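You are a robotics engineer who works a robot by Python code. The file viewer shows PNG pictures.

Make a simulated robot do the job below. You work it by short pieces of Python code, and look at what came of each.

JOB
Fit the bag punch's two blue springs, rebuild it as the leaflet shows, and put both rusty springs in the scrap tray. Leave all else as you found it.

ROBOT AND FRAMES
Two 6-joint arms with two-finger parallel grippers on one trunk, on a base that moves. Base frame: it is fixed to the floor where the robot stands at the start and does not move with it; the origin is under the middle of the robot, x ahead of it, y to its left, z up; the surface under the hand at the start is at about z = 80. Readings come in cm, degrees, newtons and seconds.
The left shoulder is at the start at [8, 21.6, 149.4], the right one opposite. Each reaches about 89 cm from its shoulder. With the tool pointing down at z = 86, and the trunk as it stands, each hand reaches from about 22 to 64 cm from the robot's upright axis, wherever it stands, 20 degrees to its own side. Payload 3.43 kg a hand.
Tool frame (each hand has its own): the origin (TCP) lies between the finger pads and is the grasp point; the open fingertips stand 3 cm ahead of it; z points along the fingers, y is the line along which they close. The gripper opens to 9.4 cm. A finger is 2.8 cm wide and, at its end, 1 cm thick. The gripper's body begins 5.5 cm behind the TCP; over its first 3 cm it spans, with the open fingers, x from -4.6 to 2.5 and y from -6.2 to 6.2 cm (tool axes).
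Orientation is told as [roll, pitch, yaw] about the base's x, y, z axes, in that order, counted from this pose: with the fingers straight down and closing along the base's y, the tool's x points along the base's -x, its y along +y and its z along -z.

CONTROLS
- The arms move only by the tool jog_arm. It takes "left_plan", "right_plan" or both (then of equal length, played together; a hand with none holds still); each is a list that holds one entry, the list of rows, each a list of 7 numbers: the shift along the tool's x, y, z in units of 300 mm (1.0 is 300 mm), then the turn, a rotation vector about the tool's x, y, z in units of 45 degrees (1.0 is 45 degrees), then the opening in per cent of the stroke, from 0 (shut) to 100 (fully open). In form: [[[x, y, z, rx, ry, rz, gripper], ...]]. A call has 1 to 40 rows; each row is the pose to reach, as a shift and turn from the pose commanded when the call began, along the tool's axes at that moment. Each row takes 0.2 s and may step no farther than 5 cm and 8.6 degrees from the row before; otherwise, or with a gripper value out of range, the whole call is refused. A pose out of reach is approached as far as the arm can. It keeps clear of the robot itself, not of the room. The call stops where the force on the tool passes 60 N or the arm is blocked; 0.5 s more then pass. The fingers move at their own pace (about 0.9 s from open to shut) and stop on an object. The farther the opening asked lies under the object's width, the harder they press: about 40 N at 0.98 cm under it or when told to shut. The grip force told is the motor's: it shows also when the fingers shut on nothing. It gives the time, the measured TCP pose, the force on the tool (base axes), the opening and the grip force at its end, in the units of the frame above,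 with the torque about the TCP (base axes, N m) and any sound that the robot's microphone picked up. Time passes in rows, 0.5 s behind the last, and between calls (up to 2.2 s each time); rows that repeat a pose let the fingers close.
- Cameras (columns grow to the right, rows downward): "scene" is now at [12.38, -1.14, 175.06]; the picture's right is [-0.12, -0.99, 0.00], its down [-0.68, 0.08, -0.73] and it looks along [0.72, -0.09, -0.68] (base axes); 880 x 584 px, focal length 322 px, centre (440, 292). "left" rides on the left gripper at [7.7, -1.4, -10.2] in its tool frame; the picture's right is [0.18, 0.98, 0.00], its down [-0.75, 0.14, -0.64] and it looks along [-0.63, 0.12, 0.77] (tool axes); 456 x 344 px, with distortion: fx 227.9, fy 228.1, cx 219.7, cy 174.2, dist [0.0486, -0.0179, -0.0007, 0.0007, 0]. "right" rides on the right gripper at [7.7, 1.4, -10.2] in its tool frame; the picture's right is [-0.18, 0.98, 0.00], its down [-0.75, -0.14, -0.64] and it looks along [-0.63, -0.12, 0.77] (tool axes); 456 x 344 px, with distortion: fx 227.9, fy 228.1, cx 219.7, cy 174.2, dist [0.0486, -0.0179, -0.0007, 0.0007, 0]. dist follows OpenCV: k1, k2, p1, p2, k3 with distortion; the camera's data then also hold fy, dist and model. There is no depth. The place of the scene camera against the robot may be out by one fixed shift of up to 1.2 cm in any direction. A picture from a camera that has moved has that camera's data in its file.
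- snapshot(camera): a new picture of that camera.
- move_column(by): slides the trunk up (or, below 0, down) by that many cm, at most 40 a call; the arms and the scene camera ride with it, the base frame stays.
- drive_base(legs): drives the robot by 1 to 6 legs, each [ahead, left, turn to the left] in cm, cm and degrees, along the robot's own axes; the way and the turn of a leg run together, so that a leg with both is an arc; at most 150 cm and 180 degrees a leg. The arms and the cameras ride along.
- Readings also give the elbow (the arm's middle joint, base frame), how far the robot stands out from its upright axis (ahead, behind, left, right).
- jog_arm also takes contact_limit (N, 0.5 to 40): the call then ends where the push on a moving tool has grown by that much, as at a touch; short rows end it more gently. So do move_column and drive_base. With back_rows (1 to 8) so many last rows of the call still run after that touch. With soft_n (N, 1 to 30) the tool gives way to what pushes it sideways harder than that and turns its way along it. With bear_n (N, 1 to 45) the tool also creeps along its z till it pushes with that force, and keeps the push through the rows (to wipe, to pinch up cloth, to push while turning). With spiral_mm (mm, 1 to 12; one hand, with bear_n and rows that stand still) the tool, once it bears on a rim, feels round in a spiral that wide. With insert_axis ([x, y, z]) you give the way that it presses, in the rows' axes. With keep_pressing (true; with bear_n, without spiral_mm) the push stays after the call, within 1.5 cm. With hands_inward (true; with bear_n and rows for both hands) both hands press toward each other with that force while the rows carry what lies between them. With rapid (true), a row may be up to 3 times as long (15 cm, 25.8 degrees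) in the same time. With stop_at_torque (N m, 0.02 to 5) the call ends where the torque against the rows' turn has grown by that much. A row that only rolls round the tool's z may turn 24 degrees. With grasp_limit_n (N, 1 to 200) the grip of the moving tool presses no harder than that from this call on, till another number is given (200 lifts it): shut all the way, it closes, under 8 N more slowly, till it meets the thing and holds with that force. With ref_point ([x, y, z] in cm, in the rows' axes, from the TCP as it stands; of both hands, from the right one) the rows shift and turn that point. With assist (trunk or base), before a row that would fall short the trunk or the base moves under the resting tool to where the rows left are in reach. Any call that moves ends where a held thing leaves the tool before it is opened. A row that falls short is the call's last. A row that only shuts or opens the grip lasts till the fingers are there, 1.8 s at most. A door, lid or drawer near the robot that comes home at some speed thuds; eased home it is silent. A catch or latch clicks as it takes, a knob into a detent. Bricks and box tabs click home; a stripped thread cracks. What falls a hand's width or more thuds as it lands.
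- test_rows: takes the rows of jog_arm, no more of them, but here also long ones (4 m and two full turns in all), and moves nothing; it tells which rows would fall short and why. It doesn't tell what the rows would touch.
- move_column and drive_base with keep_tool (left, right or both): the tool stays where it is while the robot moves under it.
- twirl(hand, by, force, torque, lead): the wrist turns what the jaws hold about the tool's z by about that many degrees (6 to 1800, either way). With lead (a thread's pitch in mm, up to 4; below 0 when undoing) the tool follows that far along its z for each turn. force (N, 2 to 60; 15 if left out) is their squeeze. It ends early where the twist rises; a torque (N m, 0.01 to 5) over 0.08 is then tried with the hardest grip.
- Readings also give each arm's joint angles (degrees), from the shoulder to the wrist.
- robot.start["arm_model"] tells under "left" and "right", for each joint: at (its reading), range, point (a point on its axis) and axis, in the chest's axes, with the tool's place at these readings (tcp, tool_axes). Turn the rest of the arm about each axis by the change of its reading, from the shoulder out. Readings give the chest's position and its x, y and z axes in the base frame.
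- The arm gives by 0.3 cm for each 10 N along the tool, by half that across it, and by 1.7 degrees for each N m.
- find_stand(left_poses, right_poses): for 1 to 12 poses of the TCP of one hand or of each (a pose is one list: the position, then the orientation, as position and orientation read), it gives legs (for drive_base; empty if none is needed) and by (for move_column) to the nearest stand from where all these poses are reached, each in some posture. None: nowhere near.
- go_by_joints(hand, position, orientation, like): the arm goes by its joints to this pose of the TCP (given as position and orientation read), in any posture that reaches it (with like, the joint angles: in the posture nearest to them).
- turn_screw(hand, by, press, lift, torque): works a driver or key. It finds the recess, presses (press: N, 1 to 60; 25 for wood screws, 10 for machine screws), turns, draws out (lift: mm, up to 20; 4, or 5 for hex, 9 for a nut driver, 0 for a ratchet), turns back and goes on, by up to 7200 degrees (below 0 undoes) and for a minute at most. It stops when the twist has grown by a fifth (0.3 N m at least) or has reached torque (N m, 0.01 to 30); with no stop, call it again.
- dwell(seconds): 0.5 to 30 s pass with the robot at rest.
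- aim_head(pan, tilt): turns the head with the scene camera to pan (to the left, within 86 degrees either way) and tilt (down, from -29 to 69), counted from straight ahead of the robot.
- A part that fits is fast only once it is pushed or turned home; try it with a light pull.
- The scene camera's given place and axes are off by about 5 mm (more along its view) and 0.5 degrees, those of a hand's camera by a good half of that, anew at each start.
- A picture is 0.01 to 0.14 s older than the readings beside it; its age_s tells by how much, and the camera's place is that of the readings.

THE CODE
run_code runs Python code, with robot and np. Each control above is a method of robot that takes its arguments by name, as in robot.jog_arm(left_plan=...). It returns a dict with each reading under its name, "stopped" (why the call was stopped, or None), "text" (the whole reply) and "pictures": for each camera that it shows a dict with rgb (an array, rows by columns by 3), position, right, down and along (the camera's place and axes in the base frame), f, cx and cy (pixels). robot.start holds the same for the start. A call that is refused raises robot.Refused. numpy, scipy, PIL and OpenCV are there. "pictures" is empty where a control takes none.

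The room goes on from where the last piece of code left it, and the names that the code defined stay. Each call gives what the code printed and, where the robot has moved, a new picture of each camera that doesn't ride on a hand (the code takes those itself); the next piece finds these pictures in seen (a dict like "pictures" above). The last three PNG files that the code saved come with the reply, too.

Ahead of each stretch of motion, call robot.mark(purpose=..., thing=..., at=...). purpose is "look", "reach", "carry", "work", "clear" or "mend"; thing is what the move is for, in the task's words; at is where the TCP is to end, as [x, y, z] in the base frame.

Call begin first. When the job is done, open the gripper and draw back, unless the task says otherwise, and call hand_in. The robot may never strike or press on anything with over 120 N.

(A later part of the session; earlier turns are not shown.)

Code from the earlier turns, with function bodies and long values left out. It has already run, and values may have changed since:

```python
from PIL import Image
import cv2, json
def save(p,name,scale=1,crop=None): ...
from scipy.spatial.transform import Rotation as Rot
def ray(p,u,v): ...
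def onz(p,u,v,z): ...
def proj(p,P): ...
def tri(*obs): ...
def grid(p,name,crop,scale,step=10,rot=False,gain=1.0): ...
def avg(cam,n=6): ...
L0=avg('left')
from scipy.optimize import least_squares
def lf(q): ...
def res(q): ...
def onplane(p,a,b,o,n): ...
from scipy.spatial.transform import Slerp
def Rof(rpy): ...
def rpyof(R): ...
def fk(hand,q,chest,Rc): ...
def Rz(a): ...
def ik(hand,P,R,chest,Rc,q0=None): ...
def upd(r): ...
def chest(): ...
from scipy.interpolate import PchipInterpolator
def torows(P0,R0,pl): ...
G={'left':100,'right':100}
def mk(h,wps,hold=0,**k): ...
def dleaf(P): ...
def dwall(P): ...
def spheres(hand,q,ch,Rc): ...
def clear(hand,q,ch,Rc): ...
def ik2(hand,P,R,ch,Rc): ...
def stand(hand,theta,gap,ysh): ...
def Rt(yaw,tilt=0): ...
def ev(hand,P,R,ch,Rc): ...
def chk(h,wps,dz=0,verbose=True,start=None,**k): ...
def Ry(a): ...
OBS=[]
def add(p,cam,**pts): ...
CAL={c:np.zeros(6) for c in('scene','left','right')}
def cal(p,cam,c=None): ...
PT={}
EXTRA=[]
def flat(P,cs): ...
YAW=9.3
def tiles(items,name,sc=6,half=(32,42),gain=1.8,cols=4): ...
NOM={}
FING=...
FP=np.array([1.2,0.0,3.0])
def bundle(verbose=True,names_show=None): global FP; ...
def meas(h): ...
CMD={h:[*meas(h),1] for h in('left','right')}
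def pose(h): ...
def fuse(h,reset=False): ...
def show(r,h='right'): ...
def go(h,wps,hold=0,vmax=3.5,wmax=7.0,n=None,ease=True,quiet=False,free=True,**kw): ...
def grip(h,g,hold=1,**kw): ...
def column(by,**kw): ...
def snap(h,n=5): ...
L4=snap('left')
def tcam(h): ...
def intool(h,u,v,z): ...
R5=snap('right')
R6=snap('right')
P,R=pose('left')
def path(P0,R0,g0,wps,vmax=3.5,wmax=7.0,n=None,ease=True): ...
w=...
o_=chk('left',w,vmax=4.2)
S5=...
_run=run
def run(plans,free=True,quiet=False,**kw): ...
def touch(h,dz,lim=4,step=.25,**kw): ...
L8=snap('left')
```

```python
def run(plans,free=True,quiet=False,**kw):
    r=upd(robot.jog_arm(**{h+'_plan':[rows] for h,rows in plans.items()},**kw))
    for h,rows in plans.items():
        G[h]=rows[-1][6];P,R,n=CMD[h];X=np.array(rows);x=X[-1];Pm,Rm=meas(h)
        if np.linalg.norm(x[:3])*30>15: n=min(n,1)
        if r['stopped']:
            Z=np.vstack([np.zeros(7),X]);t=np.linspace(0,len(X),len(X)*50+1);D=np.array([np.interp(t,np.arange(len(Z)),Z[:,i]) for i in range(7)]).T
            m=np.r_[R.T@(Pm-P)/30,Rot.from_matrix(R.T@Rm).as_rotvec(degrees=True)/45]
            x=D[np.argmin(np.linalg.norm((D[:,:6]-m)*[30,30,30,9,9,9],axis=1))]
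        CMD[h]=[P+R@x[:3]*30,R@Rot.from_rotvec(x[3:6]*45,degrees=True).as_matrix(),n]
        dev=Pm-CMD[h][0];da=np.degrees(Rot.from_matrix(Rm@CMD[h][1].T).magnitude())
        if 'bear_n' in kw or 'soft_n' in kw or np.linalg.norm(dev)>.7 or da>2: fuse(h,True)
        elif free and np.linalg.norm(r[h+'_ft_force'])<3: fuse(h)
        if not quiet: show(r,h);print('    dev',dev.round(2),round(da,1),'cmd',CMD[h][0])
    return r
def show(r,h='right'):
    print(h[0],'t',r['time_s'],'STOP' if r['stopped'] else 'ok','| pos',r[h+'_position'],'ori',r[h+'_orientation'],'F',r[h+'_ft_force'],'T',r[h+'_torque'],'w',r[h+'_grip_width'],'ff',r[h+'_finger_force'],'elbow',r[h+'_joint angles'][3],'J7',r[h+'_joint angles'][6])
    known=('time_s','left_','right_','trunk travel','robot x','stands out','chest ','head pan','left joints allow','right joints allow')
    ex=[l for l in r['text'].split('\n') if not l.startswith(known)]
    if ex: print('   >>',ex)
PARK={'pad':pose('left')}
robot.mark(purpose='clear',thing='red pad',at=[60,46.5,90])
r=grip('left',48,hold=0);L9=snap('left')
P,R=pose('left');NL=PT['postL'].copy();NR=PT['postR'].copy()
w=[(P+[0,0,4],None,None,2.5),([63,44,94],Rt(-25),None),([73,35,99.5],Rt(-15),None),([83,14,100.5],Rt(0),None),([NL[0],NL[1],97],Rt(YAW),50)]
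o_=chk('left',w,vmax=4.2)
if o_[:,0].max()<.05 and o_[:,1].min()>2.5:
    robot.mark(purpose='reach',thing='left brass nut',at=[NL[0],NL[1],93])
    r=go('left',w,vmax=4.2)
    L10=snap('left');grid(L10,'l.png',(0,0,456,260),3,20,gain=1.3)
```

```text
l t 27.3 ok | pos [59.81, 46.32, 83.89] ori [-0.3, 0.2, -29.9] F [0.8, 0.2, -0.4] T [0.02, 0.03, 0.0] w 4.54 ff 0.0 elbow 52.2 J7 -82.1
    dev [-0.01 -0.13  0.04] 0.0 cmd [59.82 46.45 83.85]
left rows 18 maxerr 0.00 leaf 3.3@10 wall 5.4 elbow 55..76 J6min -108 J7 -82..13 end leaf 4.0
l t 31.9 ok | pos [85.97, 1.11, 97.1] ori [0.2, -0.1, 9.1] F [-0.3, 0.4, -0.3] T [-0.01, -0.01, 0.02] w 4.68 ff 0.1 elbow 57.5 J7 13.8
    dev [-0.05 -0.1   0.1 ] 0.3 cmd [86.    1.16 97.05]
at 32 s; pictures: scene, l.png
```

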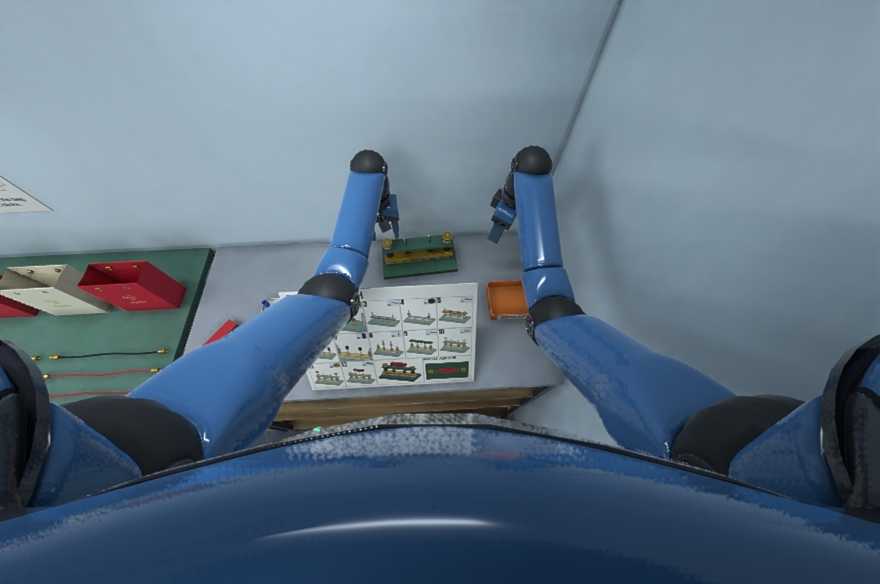

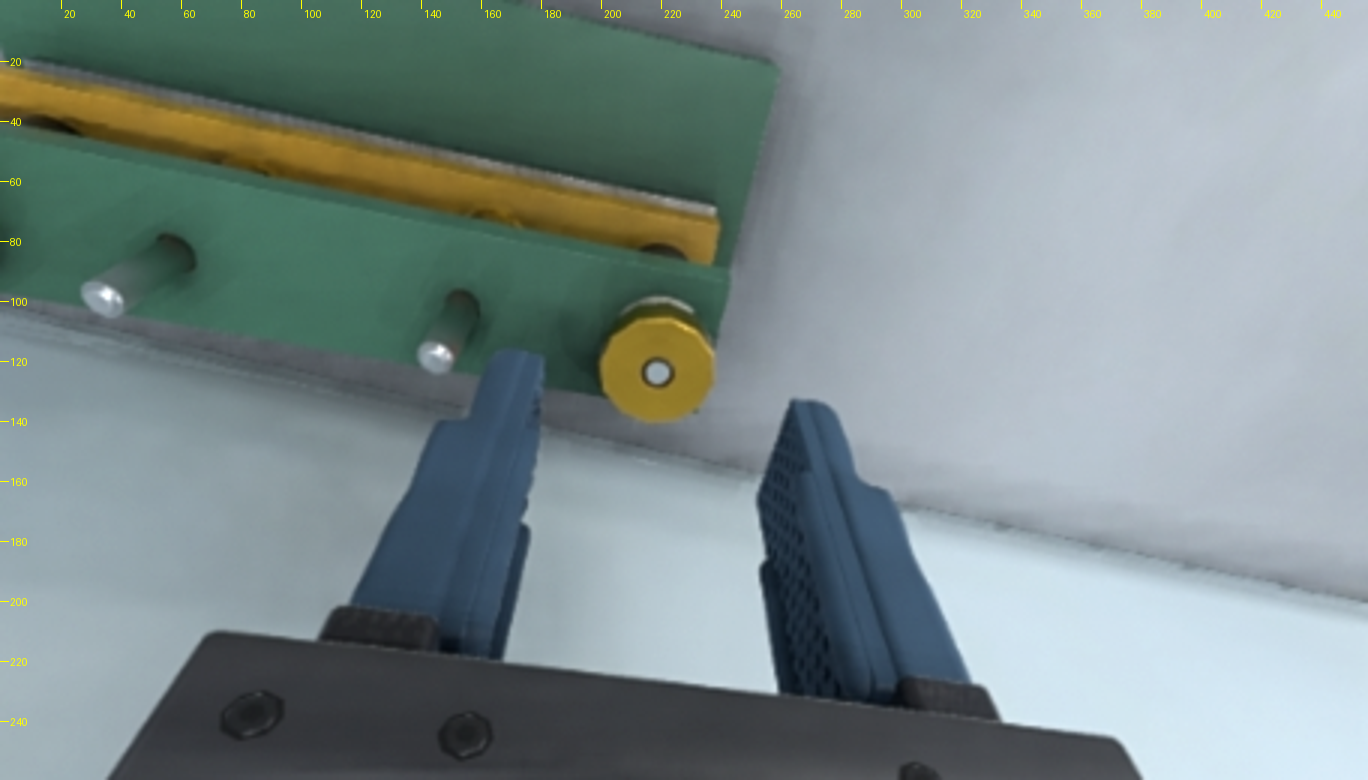

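```python
grid(L10,'l.png',(125,55,275,150),9,10,gain=1.3);grid(L10,'r.png',(0,30,120,120),8,10,gain=1.3);grid(S5,'s.png',(375,225,465,285),12,5,gain=1.3)
```

```text
at 32 s; pictures: l.png, r.png, s.png
```

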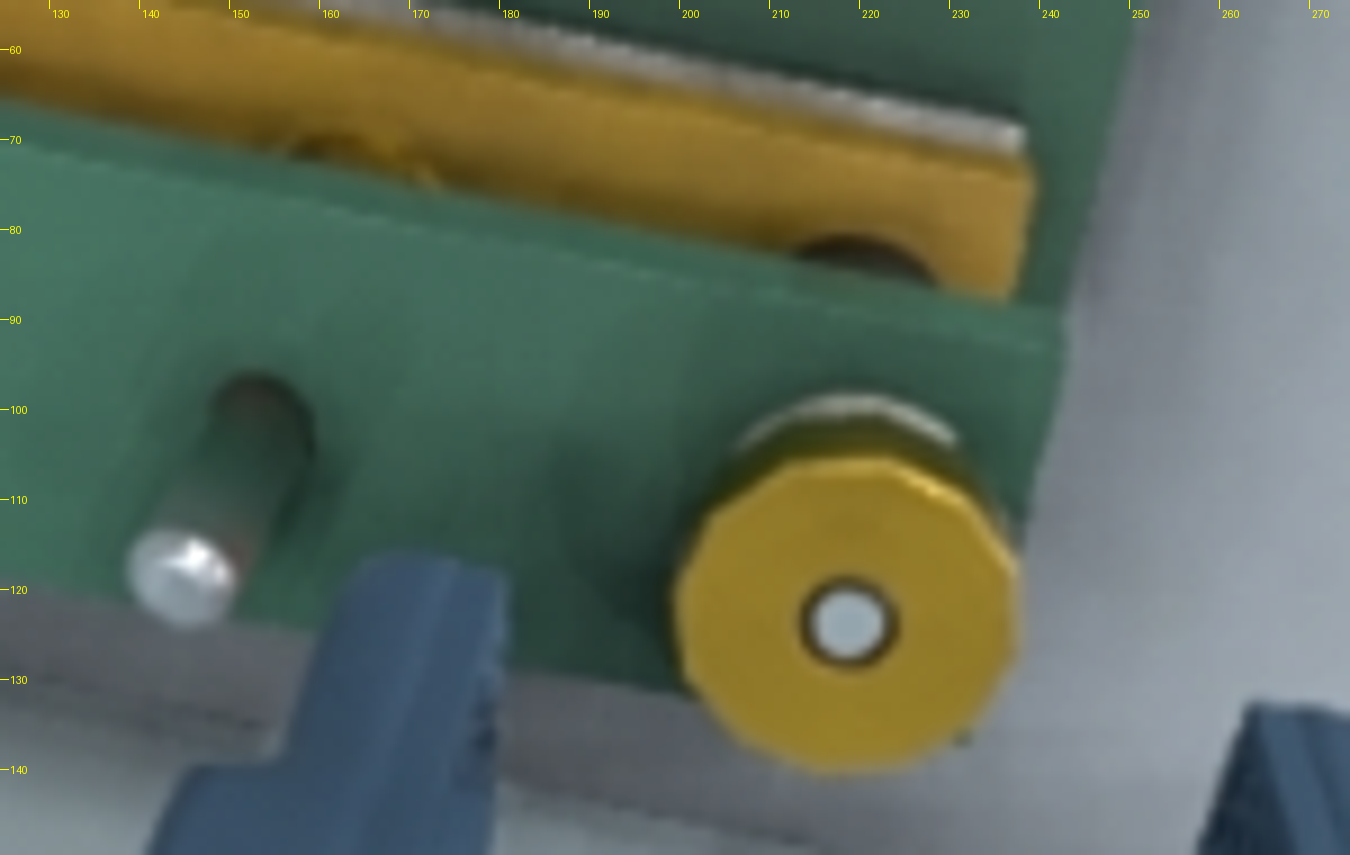

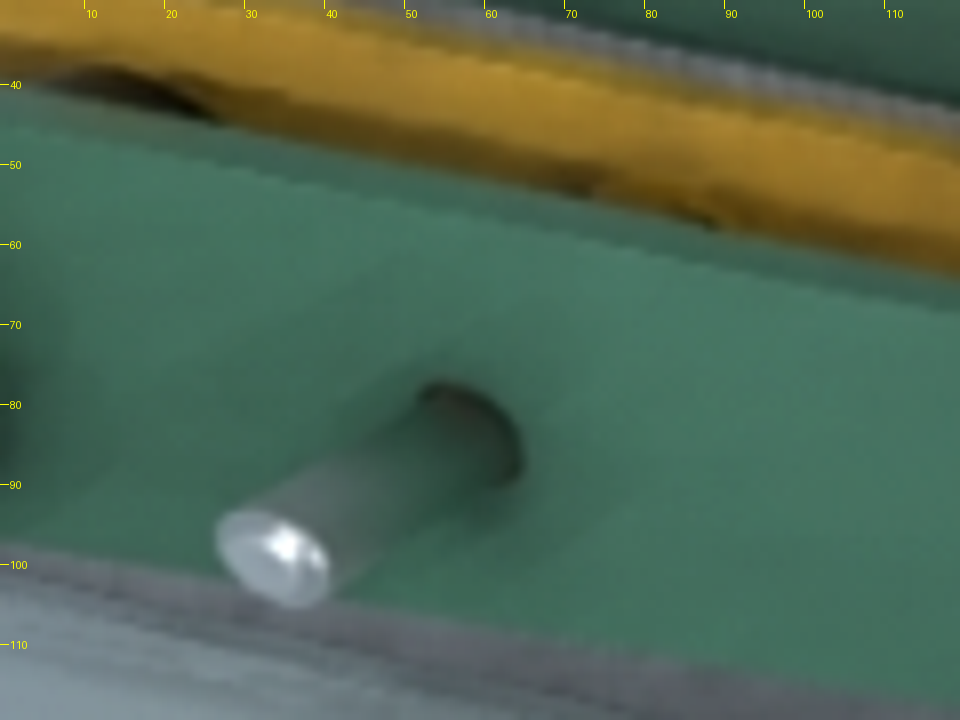

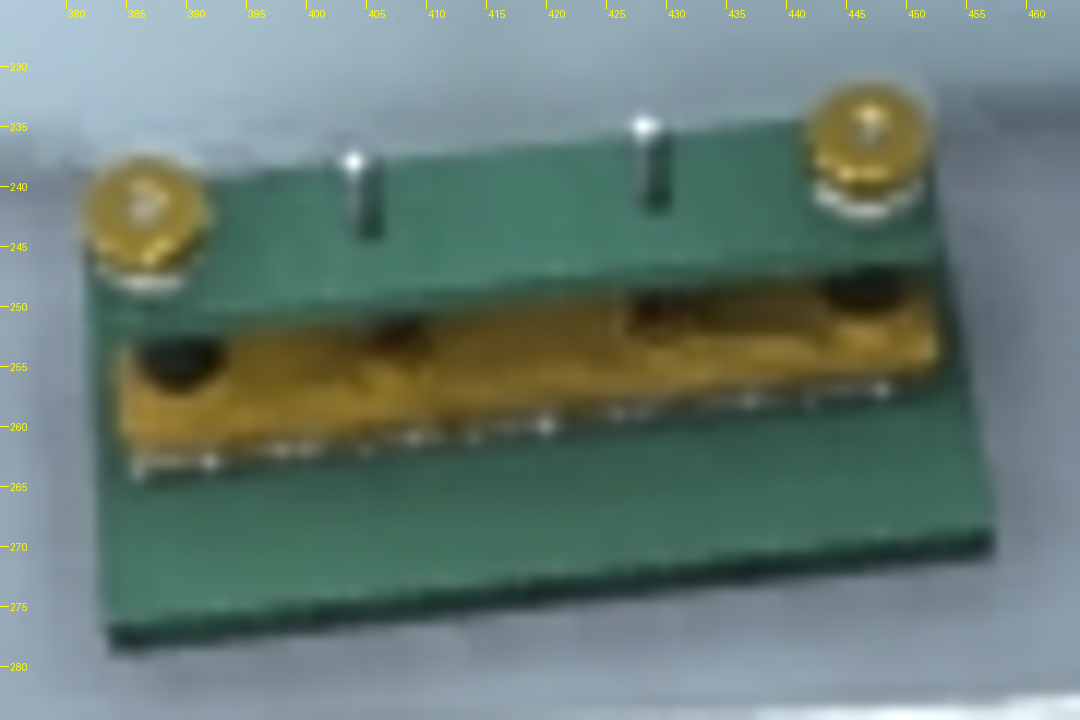

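```python
def bundle(verbose=True,names_show=None):
    global FP
    names=sorted({o[2] for o in OBS if sum(1 for x in OBS if x[2]==o[2])>1})
    ob=[o for o in OBS if o[2] in names];ids=list(dict.fromkeys(id(o[0]) for o in ob));N=18+3*len(names)
    x0=[CAL[c] for c in CAL]+[PT[n] if n in PT else tri(*[(o[0],o[3],o[4]) for o in OBS if o[2]==n])[0] for n in names]+[np.zeros(3*len(ids)),FP]
    sig=lambda k:0.4 if k.startswith(('post','pin','c_')) else 1.0
    def e(x):
        cs={c:x[6*i:6*i+6] for i,c in enumerate(CAL)};P={n:x[18+3*i:21+3*i] for i,n in enumerate(names)};cache={};out=[];dp=x[N:N+3*len(ids)].reshape(-1,3)
        for p,cam,k,u,v in ob:
            if id(p) not in cache:
                q=cal(p,cam,cs[cam]);q['position']=q['position']+dp[ids.index(id(p))];cache[id(p)]=q
            out+=list((proj(cache[id(p)],P[k])[0]-(u,v))/sig(k))
        a,dl,zc=x[-3:];nc={h:cal(NOM[h],h,cs[h]) for h in NOM}
        for h,w,sx,sy,u,v in FING: out+=list((proj(nc[h],[sx*a,sy*(w/2+dl),zc])[0]-(u,v))/0.6)
        out+=[dl/.05,(zc-3)/.05,(a-1.4)/.05]+list(dp.ravel()/.08)
        for c in CAL: out+=list(cs[c]/(np.array([.7,.7,.9,.5,.5,.5]) if c=='scene' else np.array([.25,.25,.4,.3,.3,.3])))
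        for f in EXTRA: out+=list(f(P,cs))
        return np.array(out)
    f=least_squares(e,np.concatenate(x0),loss='soft_l1',f_scale=2)
    for i,c in enumerate(CAL): CAL[c]=f.x[6*i:6*i+6]
    for i,n in enumerate(names): PT[n]=f.x[18+3*i:21+3*i]
    FP=f.x[-3:]
    if verbose:
        print(CAL,FP,'finger res max',np.abs(f.fun[2*len(ob):2*len(ob)+2*len(FING)]*.6).max().round(1))
        for n in names:
            if names_show is None or n in names_show: print(n,PT[n],[(o[1][0],*(f.fun[2*i:2*i+2]*sig(n)).round(1).tolist()) for i,o in enumerate(ob) if o[2]==n])
add(L10,'left',postL=(218.7,123.7),pinA=(144.6,118.8),pinB=(33.5,99.5),tFL=(243.6,93.5),tbFL=(243,89.5),bFL=(259,21.7))
add(S5,'scene',postL=(386.7,241.7),postR=(447,235.3),pinA=(404,237.5),pinB=(428.2,234.6),bFL=(383.3,276.3),bFR=(457.3,268.3))
add(L4,'left',postR=(202,220.3),pFL=(206.3,73),pBL=(269.8,85.3),pFR=(187,206),pBR=(228.5,211))
def inline(P,cs):
    a,b=P['postL'][:2],P['postR'][:2];d=(a-b)/np.linalg.norm(a-b);m=(a+b)/2;n_=np.array([d[1],-d[0]])
    return [(P['pinA'][:2]-m)@n_/.04,(P['pinB'][:2]-m)@n_/.04,((P['pinA'][:2]+P['pinB'][:2])/2-m)@d/.04,(P['pinA'][2]-P['pinB'][2])/.04]
EXTRA.append(inline)
bundle()
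d=PT['postL']-PT['postR'];print(np.linalg.norm(d),np.degrees(np.arctan2(-d[0],d[1])),np.linalg.norm(PT['pinA']-PT['pinB']))
pc=cal(L10,'left')
def zat(pc,u,v,xy):
    o,d=ray(pc,u,v);t=(np.array(xy[:2])-o[:2])@d[:2]/(d[:2]@d[:2]);return o+d*t
print('holes',zat(pc,153.3,101.5,PT['pinA']),zat(pc,57,83.5,PT['pinB']))
print('nut rim',[np.linalg.norm(onz(pc,u,v,PT['postL'][2])[:2]-PT['postL'][:2]).round(2) for u,v in[(199.3,121),(238,121),(218,140.5),(220,105.3)]])
for r_ in(1.2,1.3,1.4): print('washer front',r_,zat(pc,220,98.3,PT['postL'][:2]-r_*np.array([.987,.16])),'nut bottom',zat(pc,220,100.5,PT['postL'][:2]-r_*np.array([.987,.16])))
```

```text
{'scene': array([ 0.13,  0.58, -0.31, -0.17,  0.16,  0.01]), 'left': array([ 0.  , -0.48,  0.12, -0.1 ,  0.09, -0.1 ]), 'right': array([-0.32, -0.07,  0.7 ,  0.3 ,  0.01,  0.16])} [1.37 0.04 2.98] finger res max 0.8
bBR [ 95.25 -17.85  81.7 ] [('l', -0.7, -0.1), ('r', 0.0, 0.3), ('l', -0.0, -0.1), ('r', -0.3, 0.3)]
bFL [79.91  2.83 81.7 ] [('s', -0.3, -0.3), ('r', -0.0, -0.1), ('r', -0.3, 0.1), ('l', -0.0, -0.1), ('s', -0.1, 0.1)]
bFR [ 83.43 -19.72  81.7 ] [('l', -0.3, -0.2), ('s', 0.4, 0.1), ('r', 0.6, 0.2), ('r', -0.4, -0.0), ('s', 0.2, 0.4)]
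leafTR [ 64.82 -22.74 106.45] [('s', -0.2, -0.1), ('r', -0.1, -0.2), ('s', -0.1, -0.7)]
pBL [88.34 -2.49 92.93] [('l', -0.5, 0.2), ('r', 0.0, 0.4), ('s', 0.0, -0.2), ('l', 0.1, 0.4), ('l', -0.0, -0.4)]
pBR [ 89.86 -11.83  92.93] [('l', -0.4, -0.4), ('r', -0.4, 0.1), ('s', -0.4, 0.0), ('r', 0.3, 0.1), ('l', -0.0, 0.3), ('l', 0.1, 0.1)]
pFL [85.25 -3.03 92.94] [('l', 0.5, 0.3), ('r', -0.1, 0.1), ('r', 0.4, -0.5), ('l', 0.4, -0.1), ('l', -0.5, 0.1)]
pFR [ 86.75 -12.36  92.95] [('l', 0.4, -0.2), ('r', -0.5, 0.0), ('l', 0.1, -0.4), ('l', -0.4, 0.1)]
pbFL [85.26 -2.87 90.93] [('r', 0.1, -0.0), ('s', -0.1, -0.3), ('r', -0.1, -0.1)]
pinA [86.99 -3.98 92.04] [('l', 0.0, -0.0), ('s', 0.3, -0.2)]
pinB [ 88.1  -10.86  92.04] [('l', -0.0, 0.1), ('s', 0.4, 0.2)]
postL [86.15  1.2  90.87] [('r', -0.0, -0.0), ('s', -0.1, 0.2), ('r', -0.1, 0.1), ('s', -0.0, -0.1), ('l', 0.1, -0.0), ('s', -0.3, -0.1)]
postR [ 88.95 -16.07  90.87] [('l', 0.2, 0.1), ('r', 0.0, -0.2), ('s', 0.1, 0.2), ('r', 0.4, -0.1), ('s', 0.0, -0.2), ('l', -0.0, 0.1), ('r', 0.0, -0.1), ('s', -0.3, 0.2), ('l', 0.1, 0.1)]
tFL [83.98  2.48 89.03] [('r', -0.3, -0.2), ('r', 0.4, 0.3), ('l', -0.0, -0.0)]
tbFL [83.99  2.5  88.14] [('r', -0.1, 0.1), ('r', 0.3, -0.1), ('l', -0.1, -0.0)]
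trayBL [ 78.6  -28.44  82.61] [('r', -0.6, -0.2), ('r', 0.7, 0.1)]
17.49766080880061 9.221715447421534 6.962973123309917
holes [86.98 -4.03 89.18] [ 88.07 -10.89  89.19]
nut rim [np.float64(1.52), np.float64(1.45), np.float64(1.52), np.float64(1.44)]
washer front 1.2 [85.02  0.87 88.95] nut bottom [85.02  0.87 89.39]
washer front 1.3 [84.92  0.83 89.2 ] nut bottom [84.92  0.83 89.63]
washer front 1.4 [84.83  0.8  89.44] nut bottom [84.83  0.8  89.86]
at 32 s; pictures: none, as the robot has not moved
```

```python
_path=path
def path(P0,R0,g0,wps,vmax=3.5,wmax=7.0,n=None,ease=True):
    pl=_path(P0,R0,g0,wps,vmax,wmax,n,ease)
    tg=[g0]+[w[2] for w in wps if w[2] is not None];out=[];i=0;cur=g0
    for p,R,g in pl:   # steps instead of ramps
        while i+1<len(tg) and abs(g-tg[i])>1e-6 and not(min(tg[i],cur)-1e-6<=g<=max(tg[i],cur)+1e-6):
            cur=tg[i];i+=1
        out.append((p,R,tg[i]))
    out[-1]=(out[-1][0],out[-1][1],tg[-1]);return out
NL=PT['postL'].copy();NR=PT['postR'].copy();YAW=9.25
P,R=pose('left')
rows=torows(P,R,[(np.array([NL[0],NL[1],97.05]),Rt(y),44) for y in(0,-8)]) 
r=go('left',[([NL[0],NL[1],95.5],Rt(-45),44),([NL[0],NL[1],92.9],Rt(-70),None)],wmax=8.2)
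L11=snap('left');grid(L11,'l.png',(140,60,300,220),6,10,gain=1.3)
```

```text
l t 34.7 ok | pos [86.05, 1.3, 92.98] ori [0.2, -0.2, -69.9] F [-0.2, 0.0, -0.9] T [-0.05, -0.02, 0.02] w 4.12 ff 0.1 elbow 49.3 J7 -65.4
    dev [-0.1   0.1   0.08] 0.3 cmd [86.12  1.23 92.93]
at 35 s; pictures: scene, l.png
```

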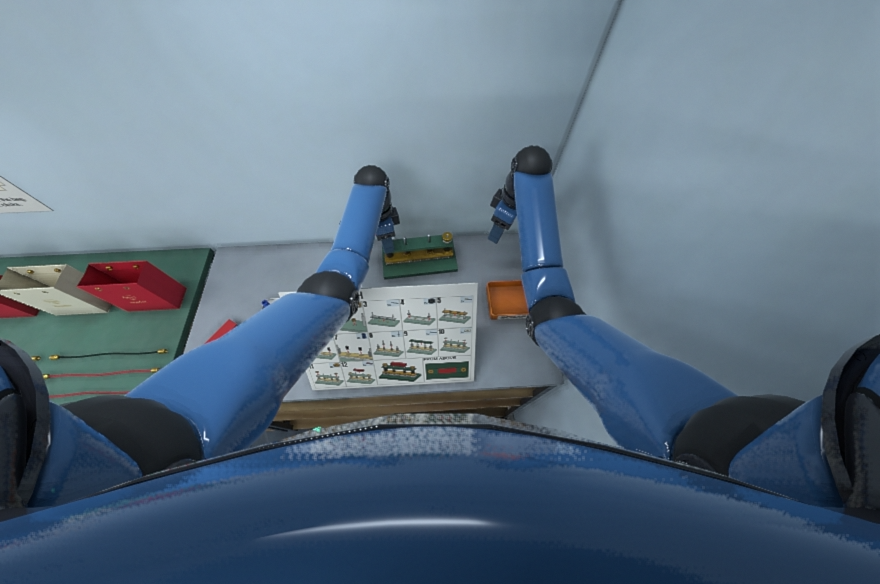

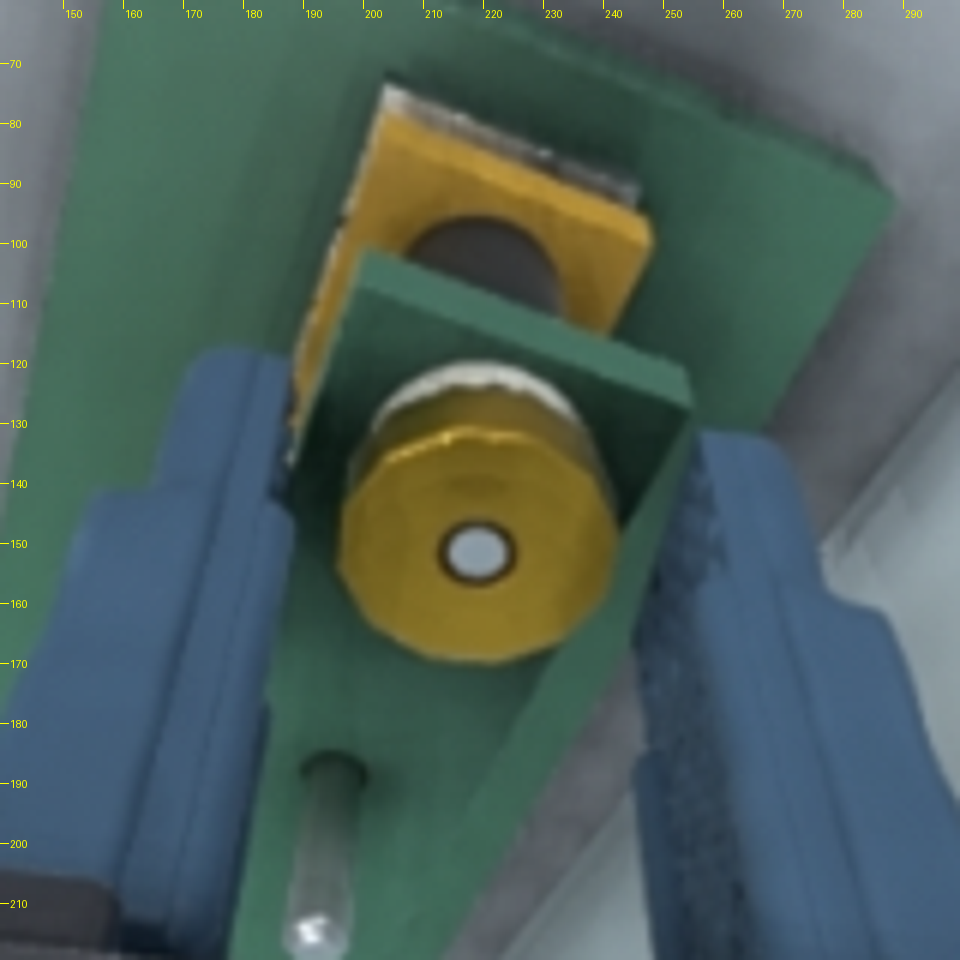

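```python
add(L11,'left',postL=(219,151.6),pinA=(192.3,215.2),tFL=(199.2,104.5),tbFL=(200,100.2))
bundle(names_show=['postL','postR','pinA','tFL','tbFL'])
print([intool('left',219,151.6,z) for z in(1.9,2.06,2.2)])
pc=cal(L11,'left');P,R=pose('left')
for r_ in(1.2,1.3,1.48):
    xy=PT['postL'][:2]+r_*R[:2,0];print(r_,'washer bottom',zat(pc,219,119.6,xy)[2],'nut bottom',zat(pc,219,123.5,xy)[2],'nut top',zat(pc,219,130.7,xy)[2])
def polyfit12(h,pts,z):
    Q=np.array([intool(h,u,v,z)[:2] for u,v in pts]);c=Q.mean(0);a=np.degrees(np.arctan2(*(Q-c).T[::-1]));return c,np.linalg.norm(Q-c,axis=1),a%30
print(polyfit12('left',[(196,145),(203.5,136),(216,130.5),(228.5,132.5),(239,139.5),(242.7,149),(240.5,159),(232.5,166.5),(222,170),(210,168.5),(200.5,162.5),(195.7,154)],2.06))
```

```text
{'scene': array([ 0.13,  0.6 , -0.34, -0.17,  0.15, -0.  ]), 'left': array([-0.  , -0.48,  0.13, -0.1 ,  0.1 , -0.09]), 'right': array([-0.33, -0.06,  0.7 ,  0.33,  0.02,  0.16])} [1.37 0.04 2.98] finger res max 0.8
pinA [86.99 -3.96 91.96] [('l', 0.1, -0.2), ('s', 0.3, -0.1), ('l', 0.1, 0.2)]
postL [86.15  1.22 90.85] [('r', -0.0, -0.0), ('s', -0.1, 0.1), ('r', -0.1, 0.1), ('s', -0.0, -0.1), ('l', -0.0, 0.1), ('s', -0.3, -0.1), ('l', -0.2, -0.1)]
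postR [ 88.95 -16.07  90.85] [('l', 0.2, 0.1), ('r', 0.0, -0.2), ('s', 0.1, 0.2), ('r', 0.3, -0.1), ('s', 0.1, -0.2), ('l', -0.0, 0.1), ('r', 0.0, -0.1), ('s', -0.3, 0.1), ('l', 0.2, 0.0)]
tFL [83.96  2.52 88.96] [('r', -0.2, -0.5), ('r', 0.4, 0.1), ('l', 0.2, -0.2), ('l', 0.3, 0.3)]
tbFL [83.96  2.49 88.17] [('r', 0.1, 0.1), ('r', 0.3, 0.0), ('l', -0.3, -0.1), ('l', 0.1, -0.1)]
[array([ 0.13, -0.02,  1.9 ]), array([0.02, 0.  , 2.06]), array([-0.08,  0.02,  2.2 ])]
1.2 washer bottom 88.71130746336428 nut bottom 89.25410146119046 nut top 90.18379440305024
1.3 washer bottom 88.90577358017464 nut bottom 89.44102624162781 nut top 90.3578031468897
1.48 washer bottom 89.25581259043334 nut bottom 89.77749084641505 nut top 90.67101888580075
(array([ 0.01, -0.  ]), array([1.48, 1.45, 1.5 , 1.47, 1.5 , 1.49, 1.49, 1.47, 1.48, 1.47, 1.46,
       1.47]), array([ 8.85, 10.31, 12.97, 11.93, 13.12, 11.47, 11.42, 12.01, 11.42,
       13.21, 14.2 , 12.62]))
at 35 s; pictures: none, as the robot has not moved
```

```python
def roll(h,deg,step=24,dz=0,g=None,**kw):
    n=max(1,int(np.ceil(abs(deg)/step)));g=G[h] if g is None else g
    return run({h:[[0,0,-dz/30*(i+1)/n,0,0,-deg/45*(i+1)/n,float(g)] for i in range(n)]},free=False,**kw)
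def shiftR(a,b,box=(215,85,262,160)):
    f=lambda p:cv2.cvtColor(p['rgb'],7)[box[1]:box[3],box[0]:box[2]].astype(np.float32)
    W=np.eye(2,3,dtype=np.float32);cc,W=cv2.findTransformECC(f(a),f(b),W,cv2.MOTION_TRANSLATION);return W[:,2],round(cc,3)
robot.mark(purpose='work',thing='left brass nut, undo',at=[NL[0],NL[1],92.9])
r=grip('left',0,hold=0)
r=roll('left',30,step=6,stop_at_torque=0.6)
L12=snap('left');R12=snap('right');print(shiftR(R5,R12),shiftR(R5,R6));grid(L12,'l.png',(140,60,300,220),6,10,gain=1.3)
```

```text
l t 35.4 ok | pos [86.15, 1.27, 92.91] ori [0.3, -0.2, -69.9] F [2.0, 0.2, -0.2] T [0.04, -0.05, 0.01] w 2.83 ff 40.2 elbow 49.2 J7 -65.4
    dev [ 0.03  0.04 -0.02] 0.3 cmd [86.12  1.23 92.93]
l t 36.8 ok | pos [86.11, 1.27, 92.92] ori [0.3, -0.4, -40.1] F [1.8, -0.1, 1.2] T [-0.04, -0.07, -0.08] w 2.7 ff 40.1 elbow 49.6 J7 -35.7
    dev [-0.01  0.04 -0.01] 0.4 cmd [86.12  1.23 92.93]
(array([ 0.61, -0.67], dtype=float32), 0.984) (array([-0.03,  0.01], dtype=float32), 1.0)
at 37 s; pictures: scene, l.png
```

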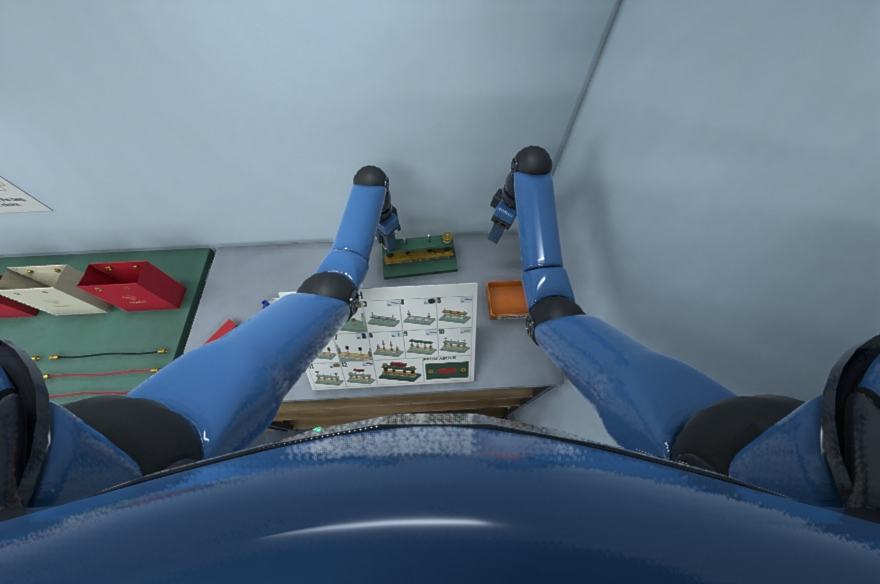

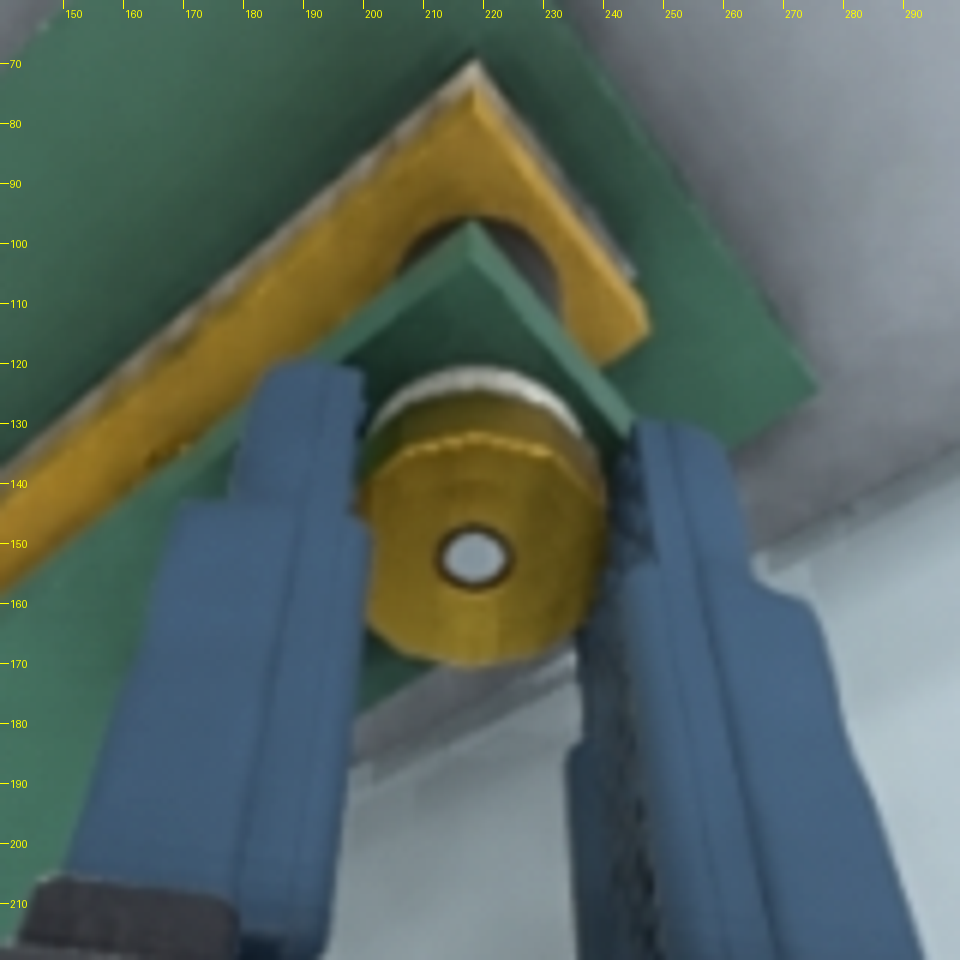

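```python
for box in[(215,85,262,160),(310,120,365,190),(10,0,70,50),(395,0,456,120),(420,195,456,235),(255,85,300,106)]:
    try: print(box,shiftR(R5,R12,box))
    except Exception as e: print(box,'fail')
d=np.abs(R5['rgb'].astype(int)-R12['rgb']).max(2);Image.fromarray(np.clip(d*6,0,255).astype(np.uint8)).resize((912,688)).save('r.png')
```

```text
(215, 85, 262, 160) (array([ 0.61, -0.67], dtype=float32), 0.984)
(310, 120, 365, 190) (array([1.26, 2.06], dtype=float32), 0.965)
(10, 0, 70, 50) (array([-0.02, -0.21], dtype=float32), 0.988)
(395, 0, 456, 120) (array([ 0.  , -0.42], dtype=float32), 0.946)
(420, 195, 456, 235) (array([0.01, 0.05], dtype=float32), 1.0)
(255, 85, 300, 106) (array([-0.37,  0.24], dtype=float32), 0.964)
at 37 s; pictures: r.png
```

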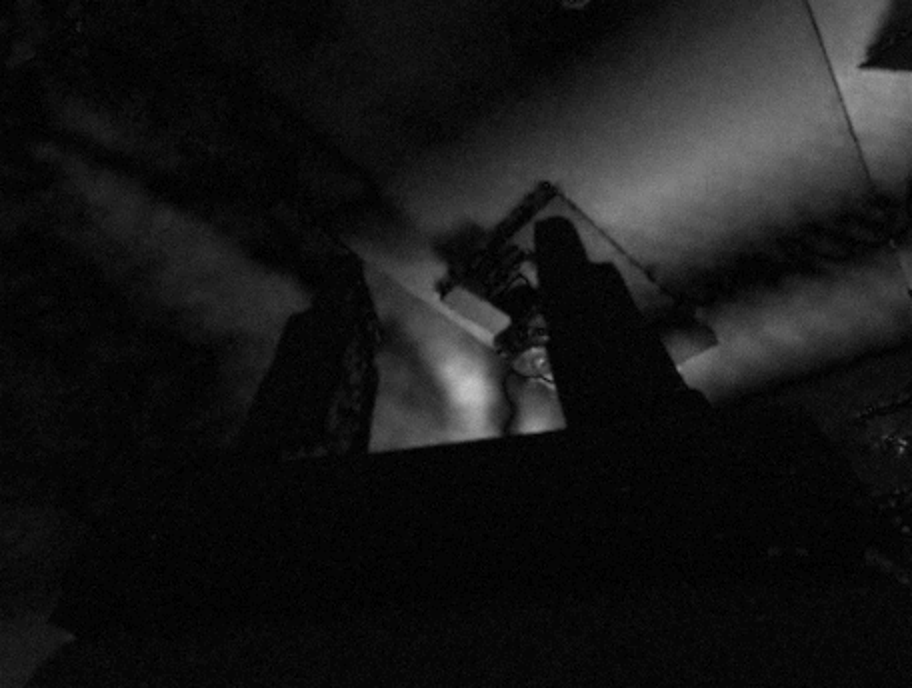

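```python
r=roll('left',150,step=22,dz=.05,stop_at_torque=0.6)
L13=snap('left')
def back(h,deg,g,dz=0):
    n=int(np.ceil(abs(deg)/23.5))
    return run({h:[[0,0,0,0,0,0,float(g)]]+[[0,0,-dz/30*(i+1)/n,0,0,-deg/45*(i+1)/n,float(g)] for i in range(n)]},free=True)
if not r['stopped']:
    r=back('left',-180,42);L14=snap('left')
    tiles([(L11,(219,145)),(L13,(219,145)),(L14,(219,145))],'l.png',sc=7,half=(36,42),gain=1.5)
```

```text
l t 38.3 STOP | pos [86.16, 1.17, 92.93] ori [-0.1, -0.1, 33.0] F [0.1, -0.5, 1.6] T [0.0, -0.03, -0.12] w 2.74 ff 39.7 elbow 48.7 J7 37.6
   >> ['stopped in row 4 (left hand): the torque grew by the amount asked; the commanded pose is now the measured one']
    dev [ 0.04 -0.06 -0.02] 0.1 cmd [86.12  1.23 92.95]
at 38 s; pictures: scene
```

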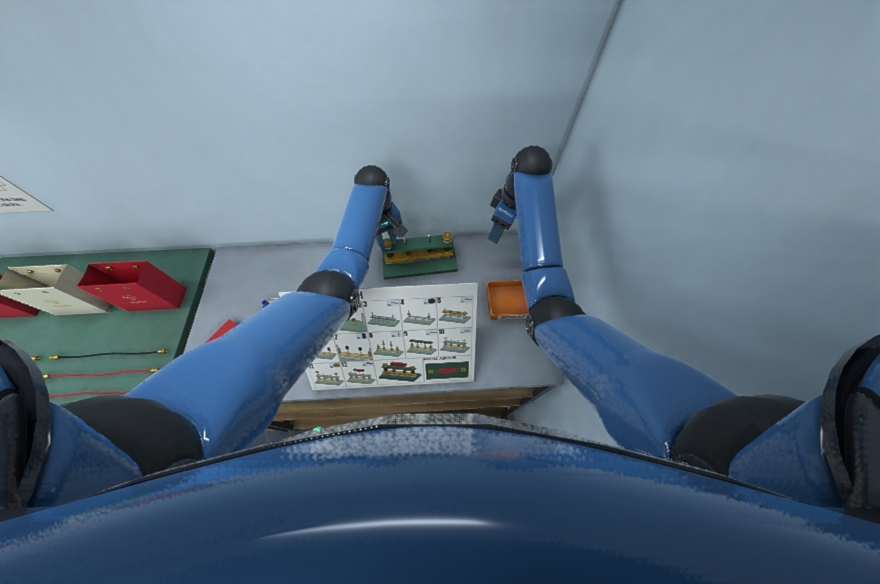

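```python
grid(L13,'l.png',(60,20,340,230),4.5,20,gain=1.3);R13=snap('right');grid(R13,'r.png',(205,80,375,200),6,10,gain=1.4)
```

```text
at 38 s; pictures: l.png, r.png
```

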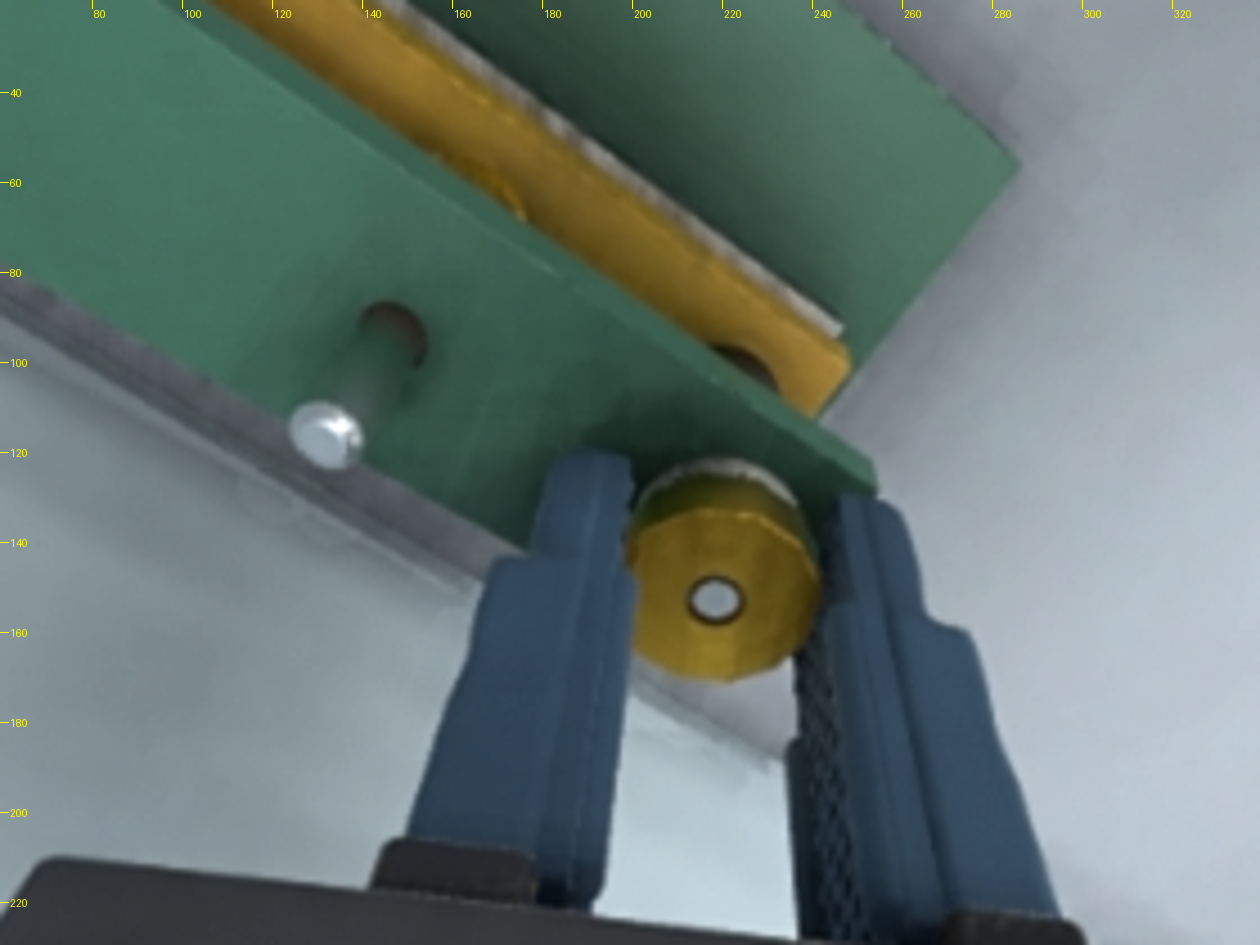

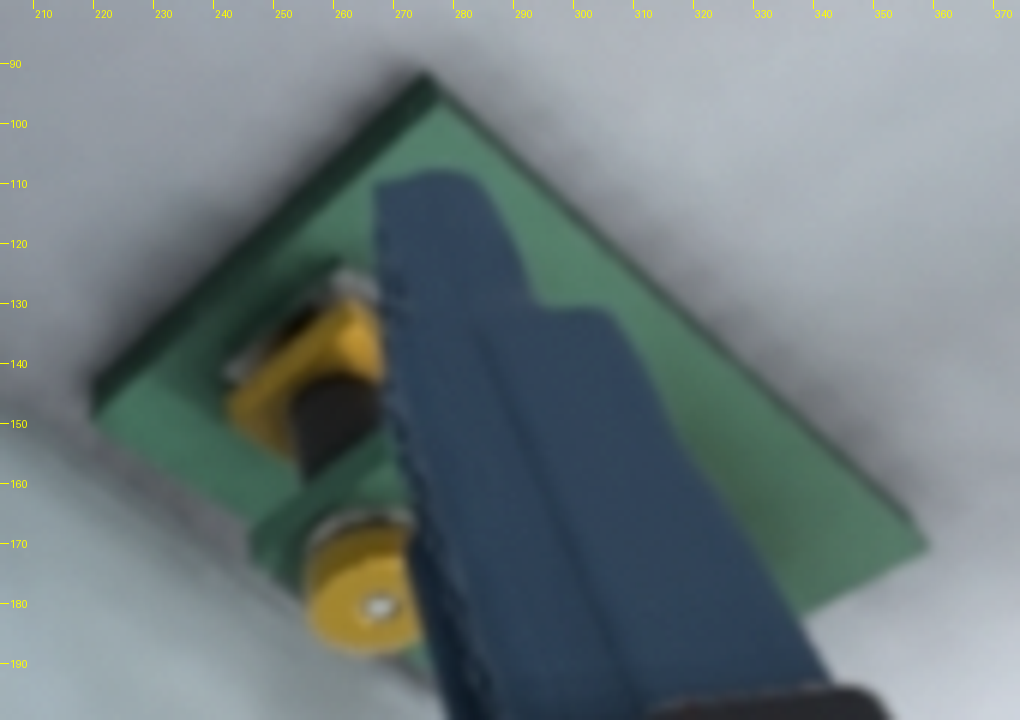

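```python
fuse('left',True);CMD['left'][2]=1
r=roll('left',77,step=11,dz=.03,stop_at_torque=0.6)
L14=snap('left')
tiles([(L11,(219,145)),(L12,(219,145)),(L13,(219,145)),(L14,(219,145))],'l.png',sc=10,half=(30,32),gain=1.6,cols=2)
```

```text
l t 40.9 ok | pos [86.21, 1.22, 92.95] ori [-0.3, -0.1, 110.4] F [3.7, 0.5, 0.6] T [-0.04, 0.04, 0.03] w 2.81 ff 39.9 elbow 49.1 J7 114.9
    dev [ 0.05  0.05 -0.01] 0.5 cmd [86.16  1.17 92.96]
at 41 s; pictures: scene, l.png
```

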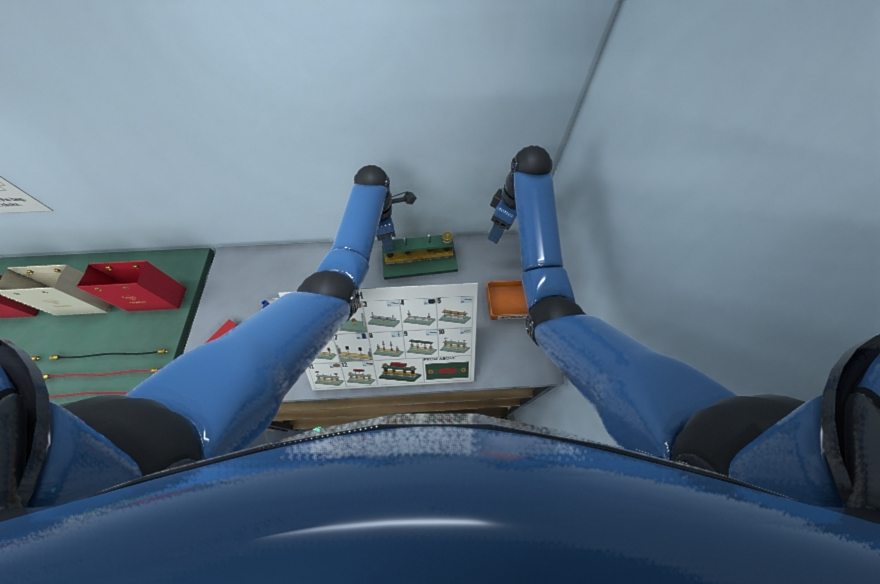

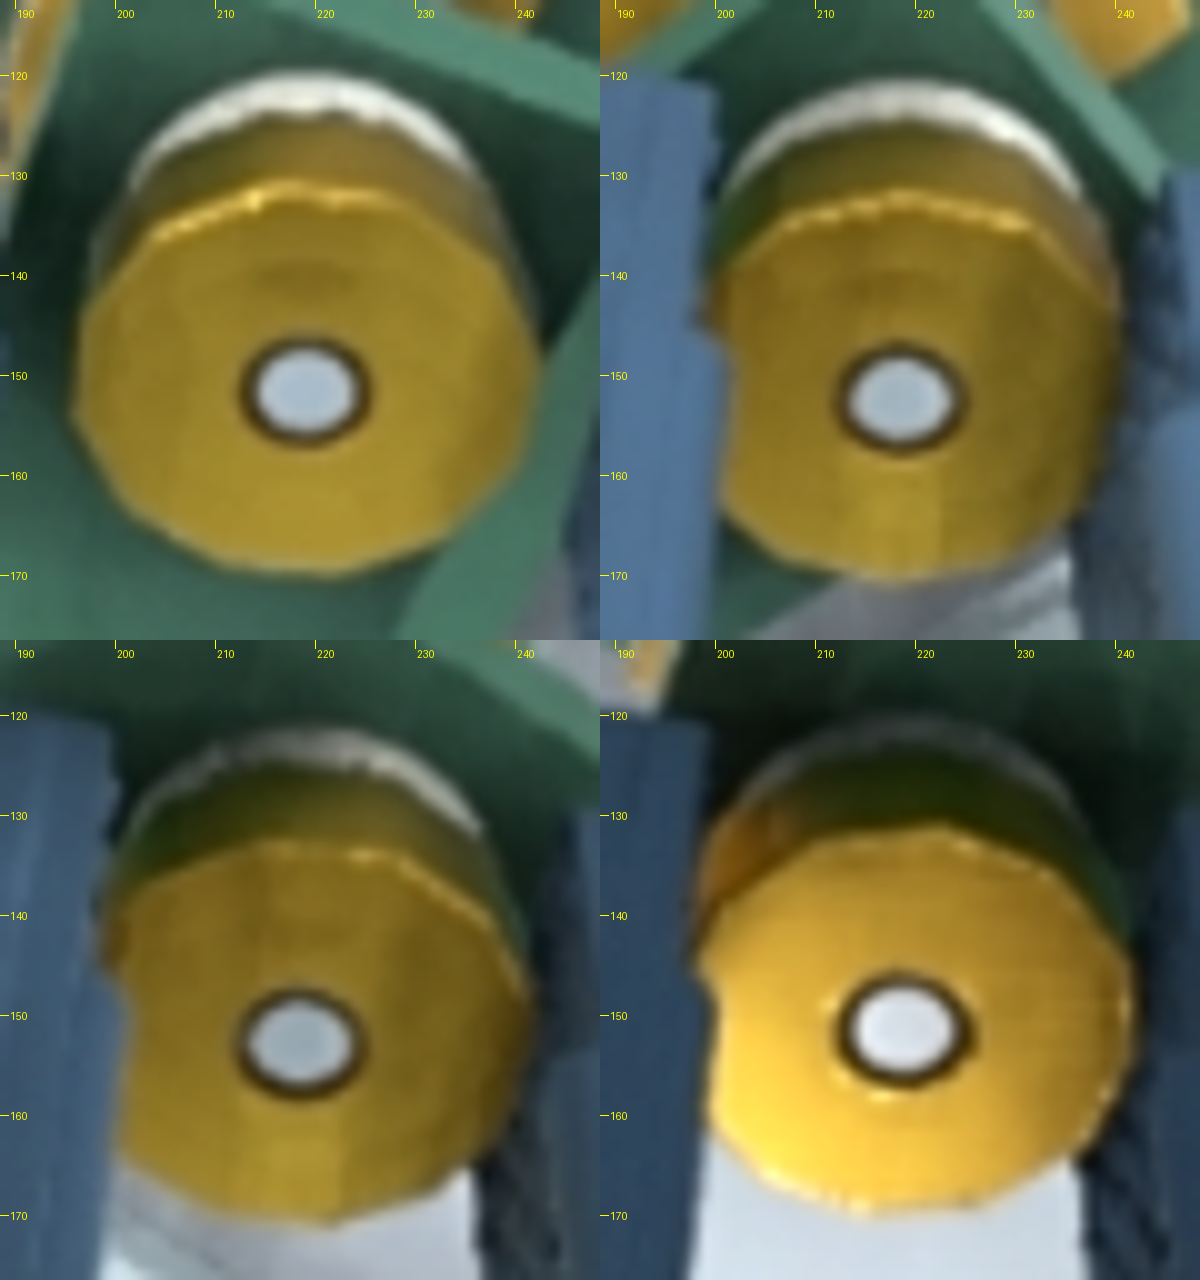

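```python
from scipy.ndimage import map_coordinates,gaussian_filter1d
def rect(p,h,z,c=(0,0),half=2.0,n=400,gain=1.5):
    xs=np.linspace(-half,half,n);X,Y=np.meshgrid(-xs,xs,indexing='ij')
    uv=proj(tcam(h),np.c_[X.ravel()+c[0],Y.ravel()+c[1],np.full(X.size,z)])
    a=np.stack([map_coordinates(p['rgb'][...,k].astype(float),[uv[:,1],uv[:,0]],order=3,mode='nearest') for k in range(3)],-1).reshape(n,n,3)
    return np.clip(a*gain,0,255).astype(np.uint8)
ims=[]
for p in(L11,L12,L13,L14):
    a=rect(p,'left',2.06,n=500).copy()
    for k in range(12):
        t=np.radians(30*k);cv2.line(a,(int(250+200*np.sin(t)),int(250-200*np.cos(t))),(int(250+230*np.sin(t)),int(250-230*np.cos(t))),(255,0,255),1)
    cv2.drawMarker(a,(250,250),(255,0,0),0,14,1);ims.append(a)
Image.fromarray(np.vstack([np.hstack(ims[:2]),np.hstack(ims[2:])])).save('l.png')
a=Image.fromarray(L0['rgb']).crop((75,52,228,130)).rotate(180).resize((1377,702),Image.LANCZOS);a.save('r.png')
```

```text
at 41 s; pictures: l.png, r.png
```

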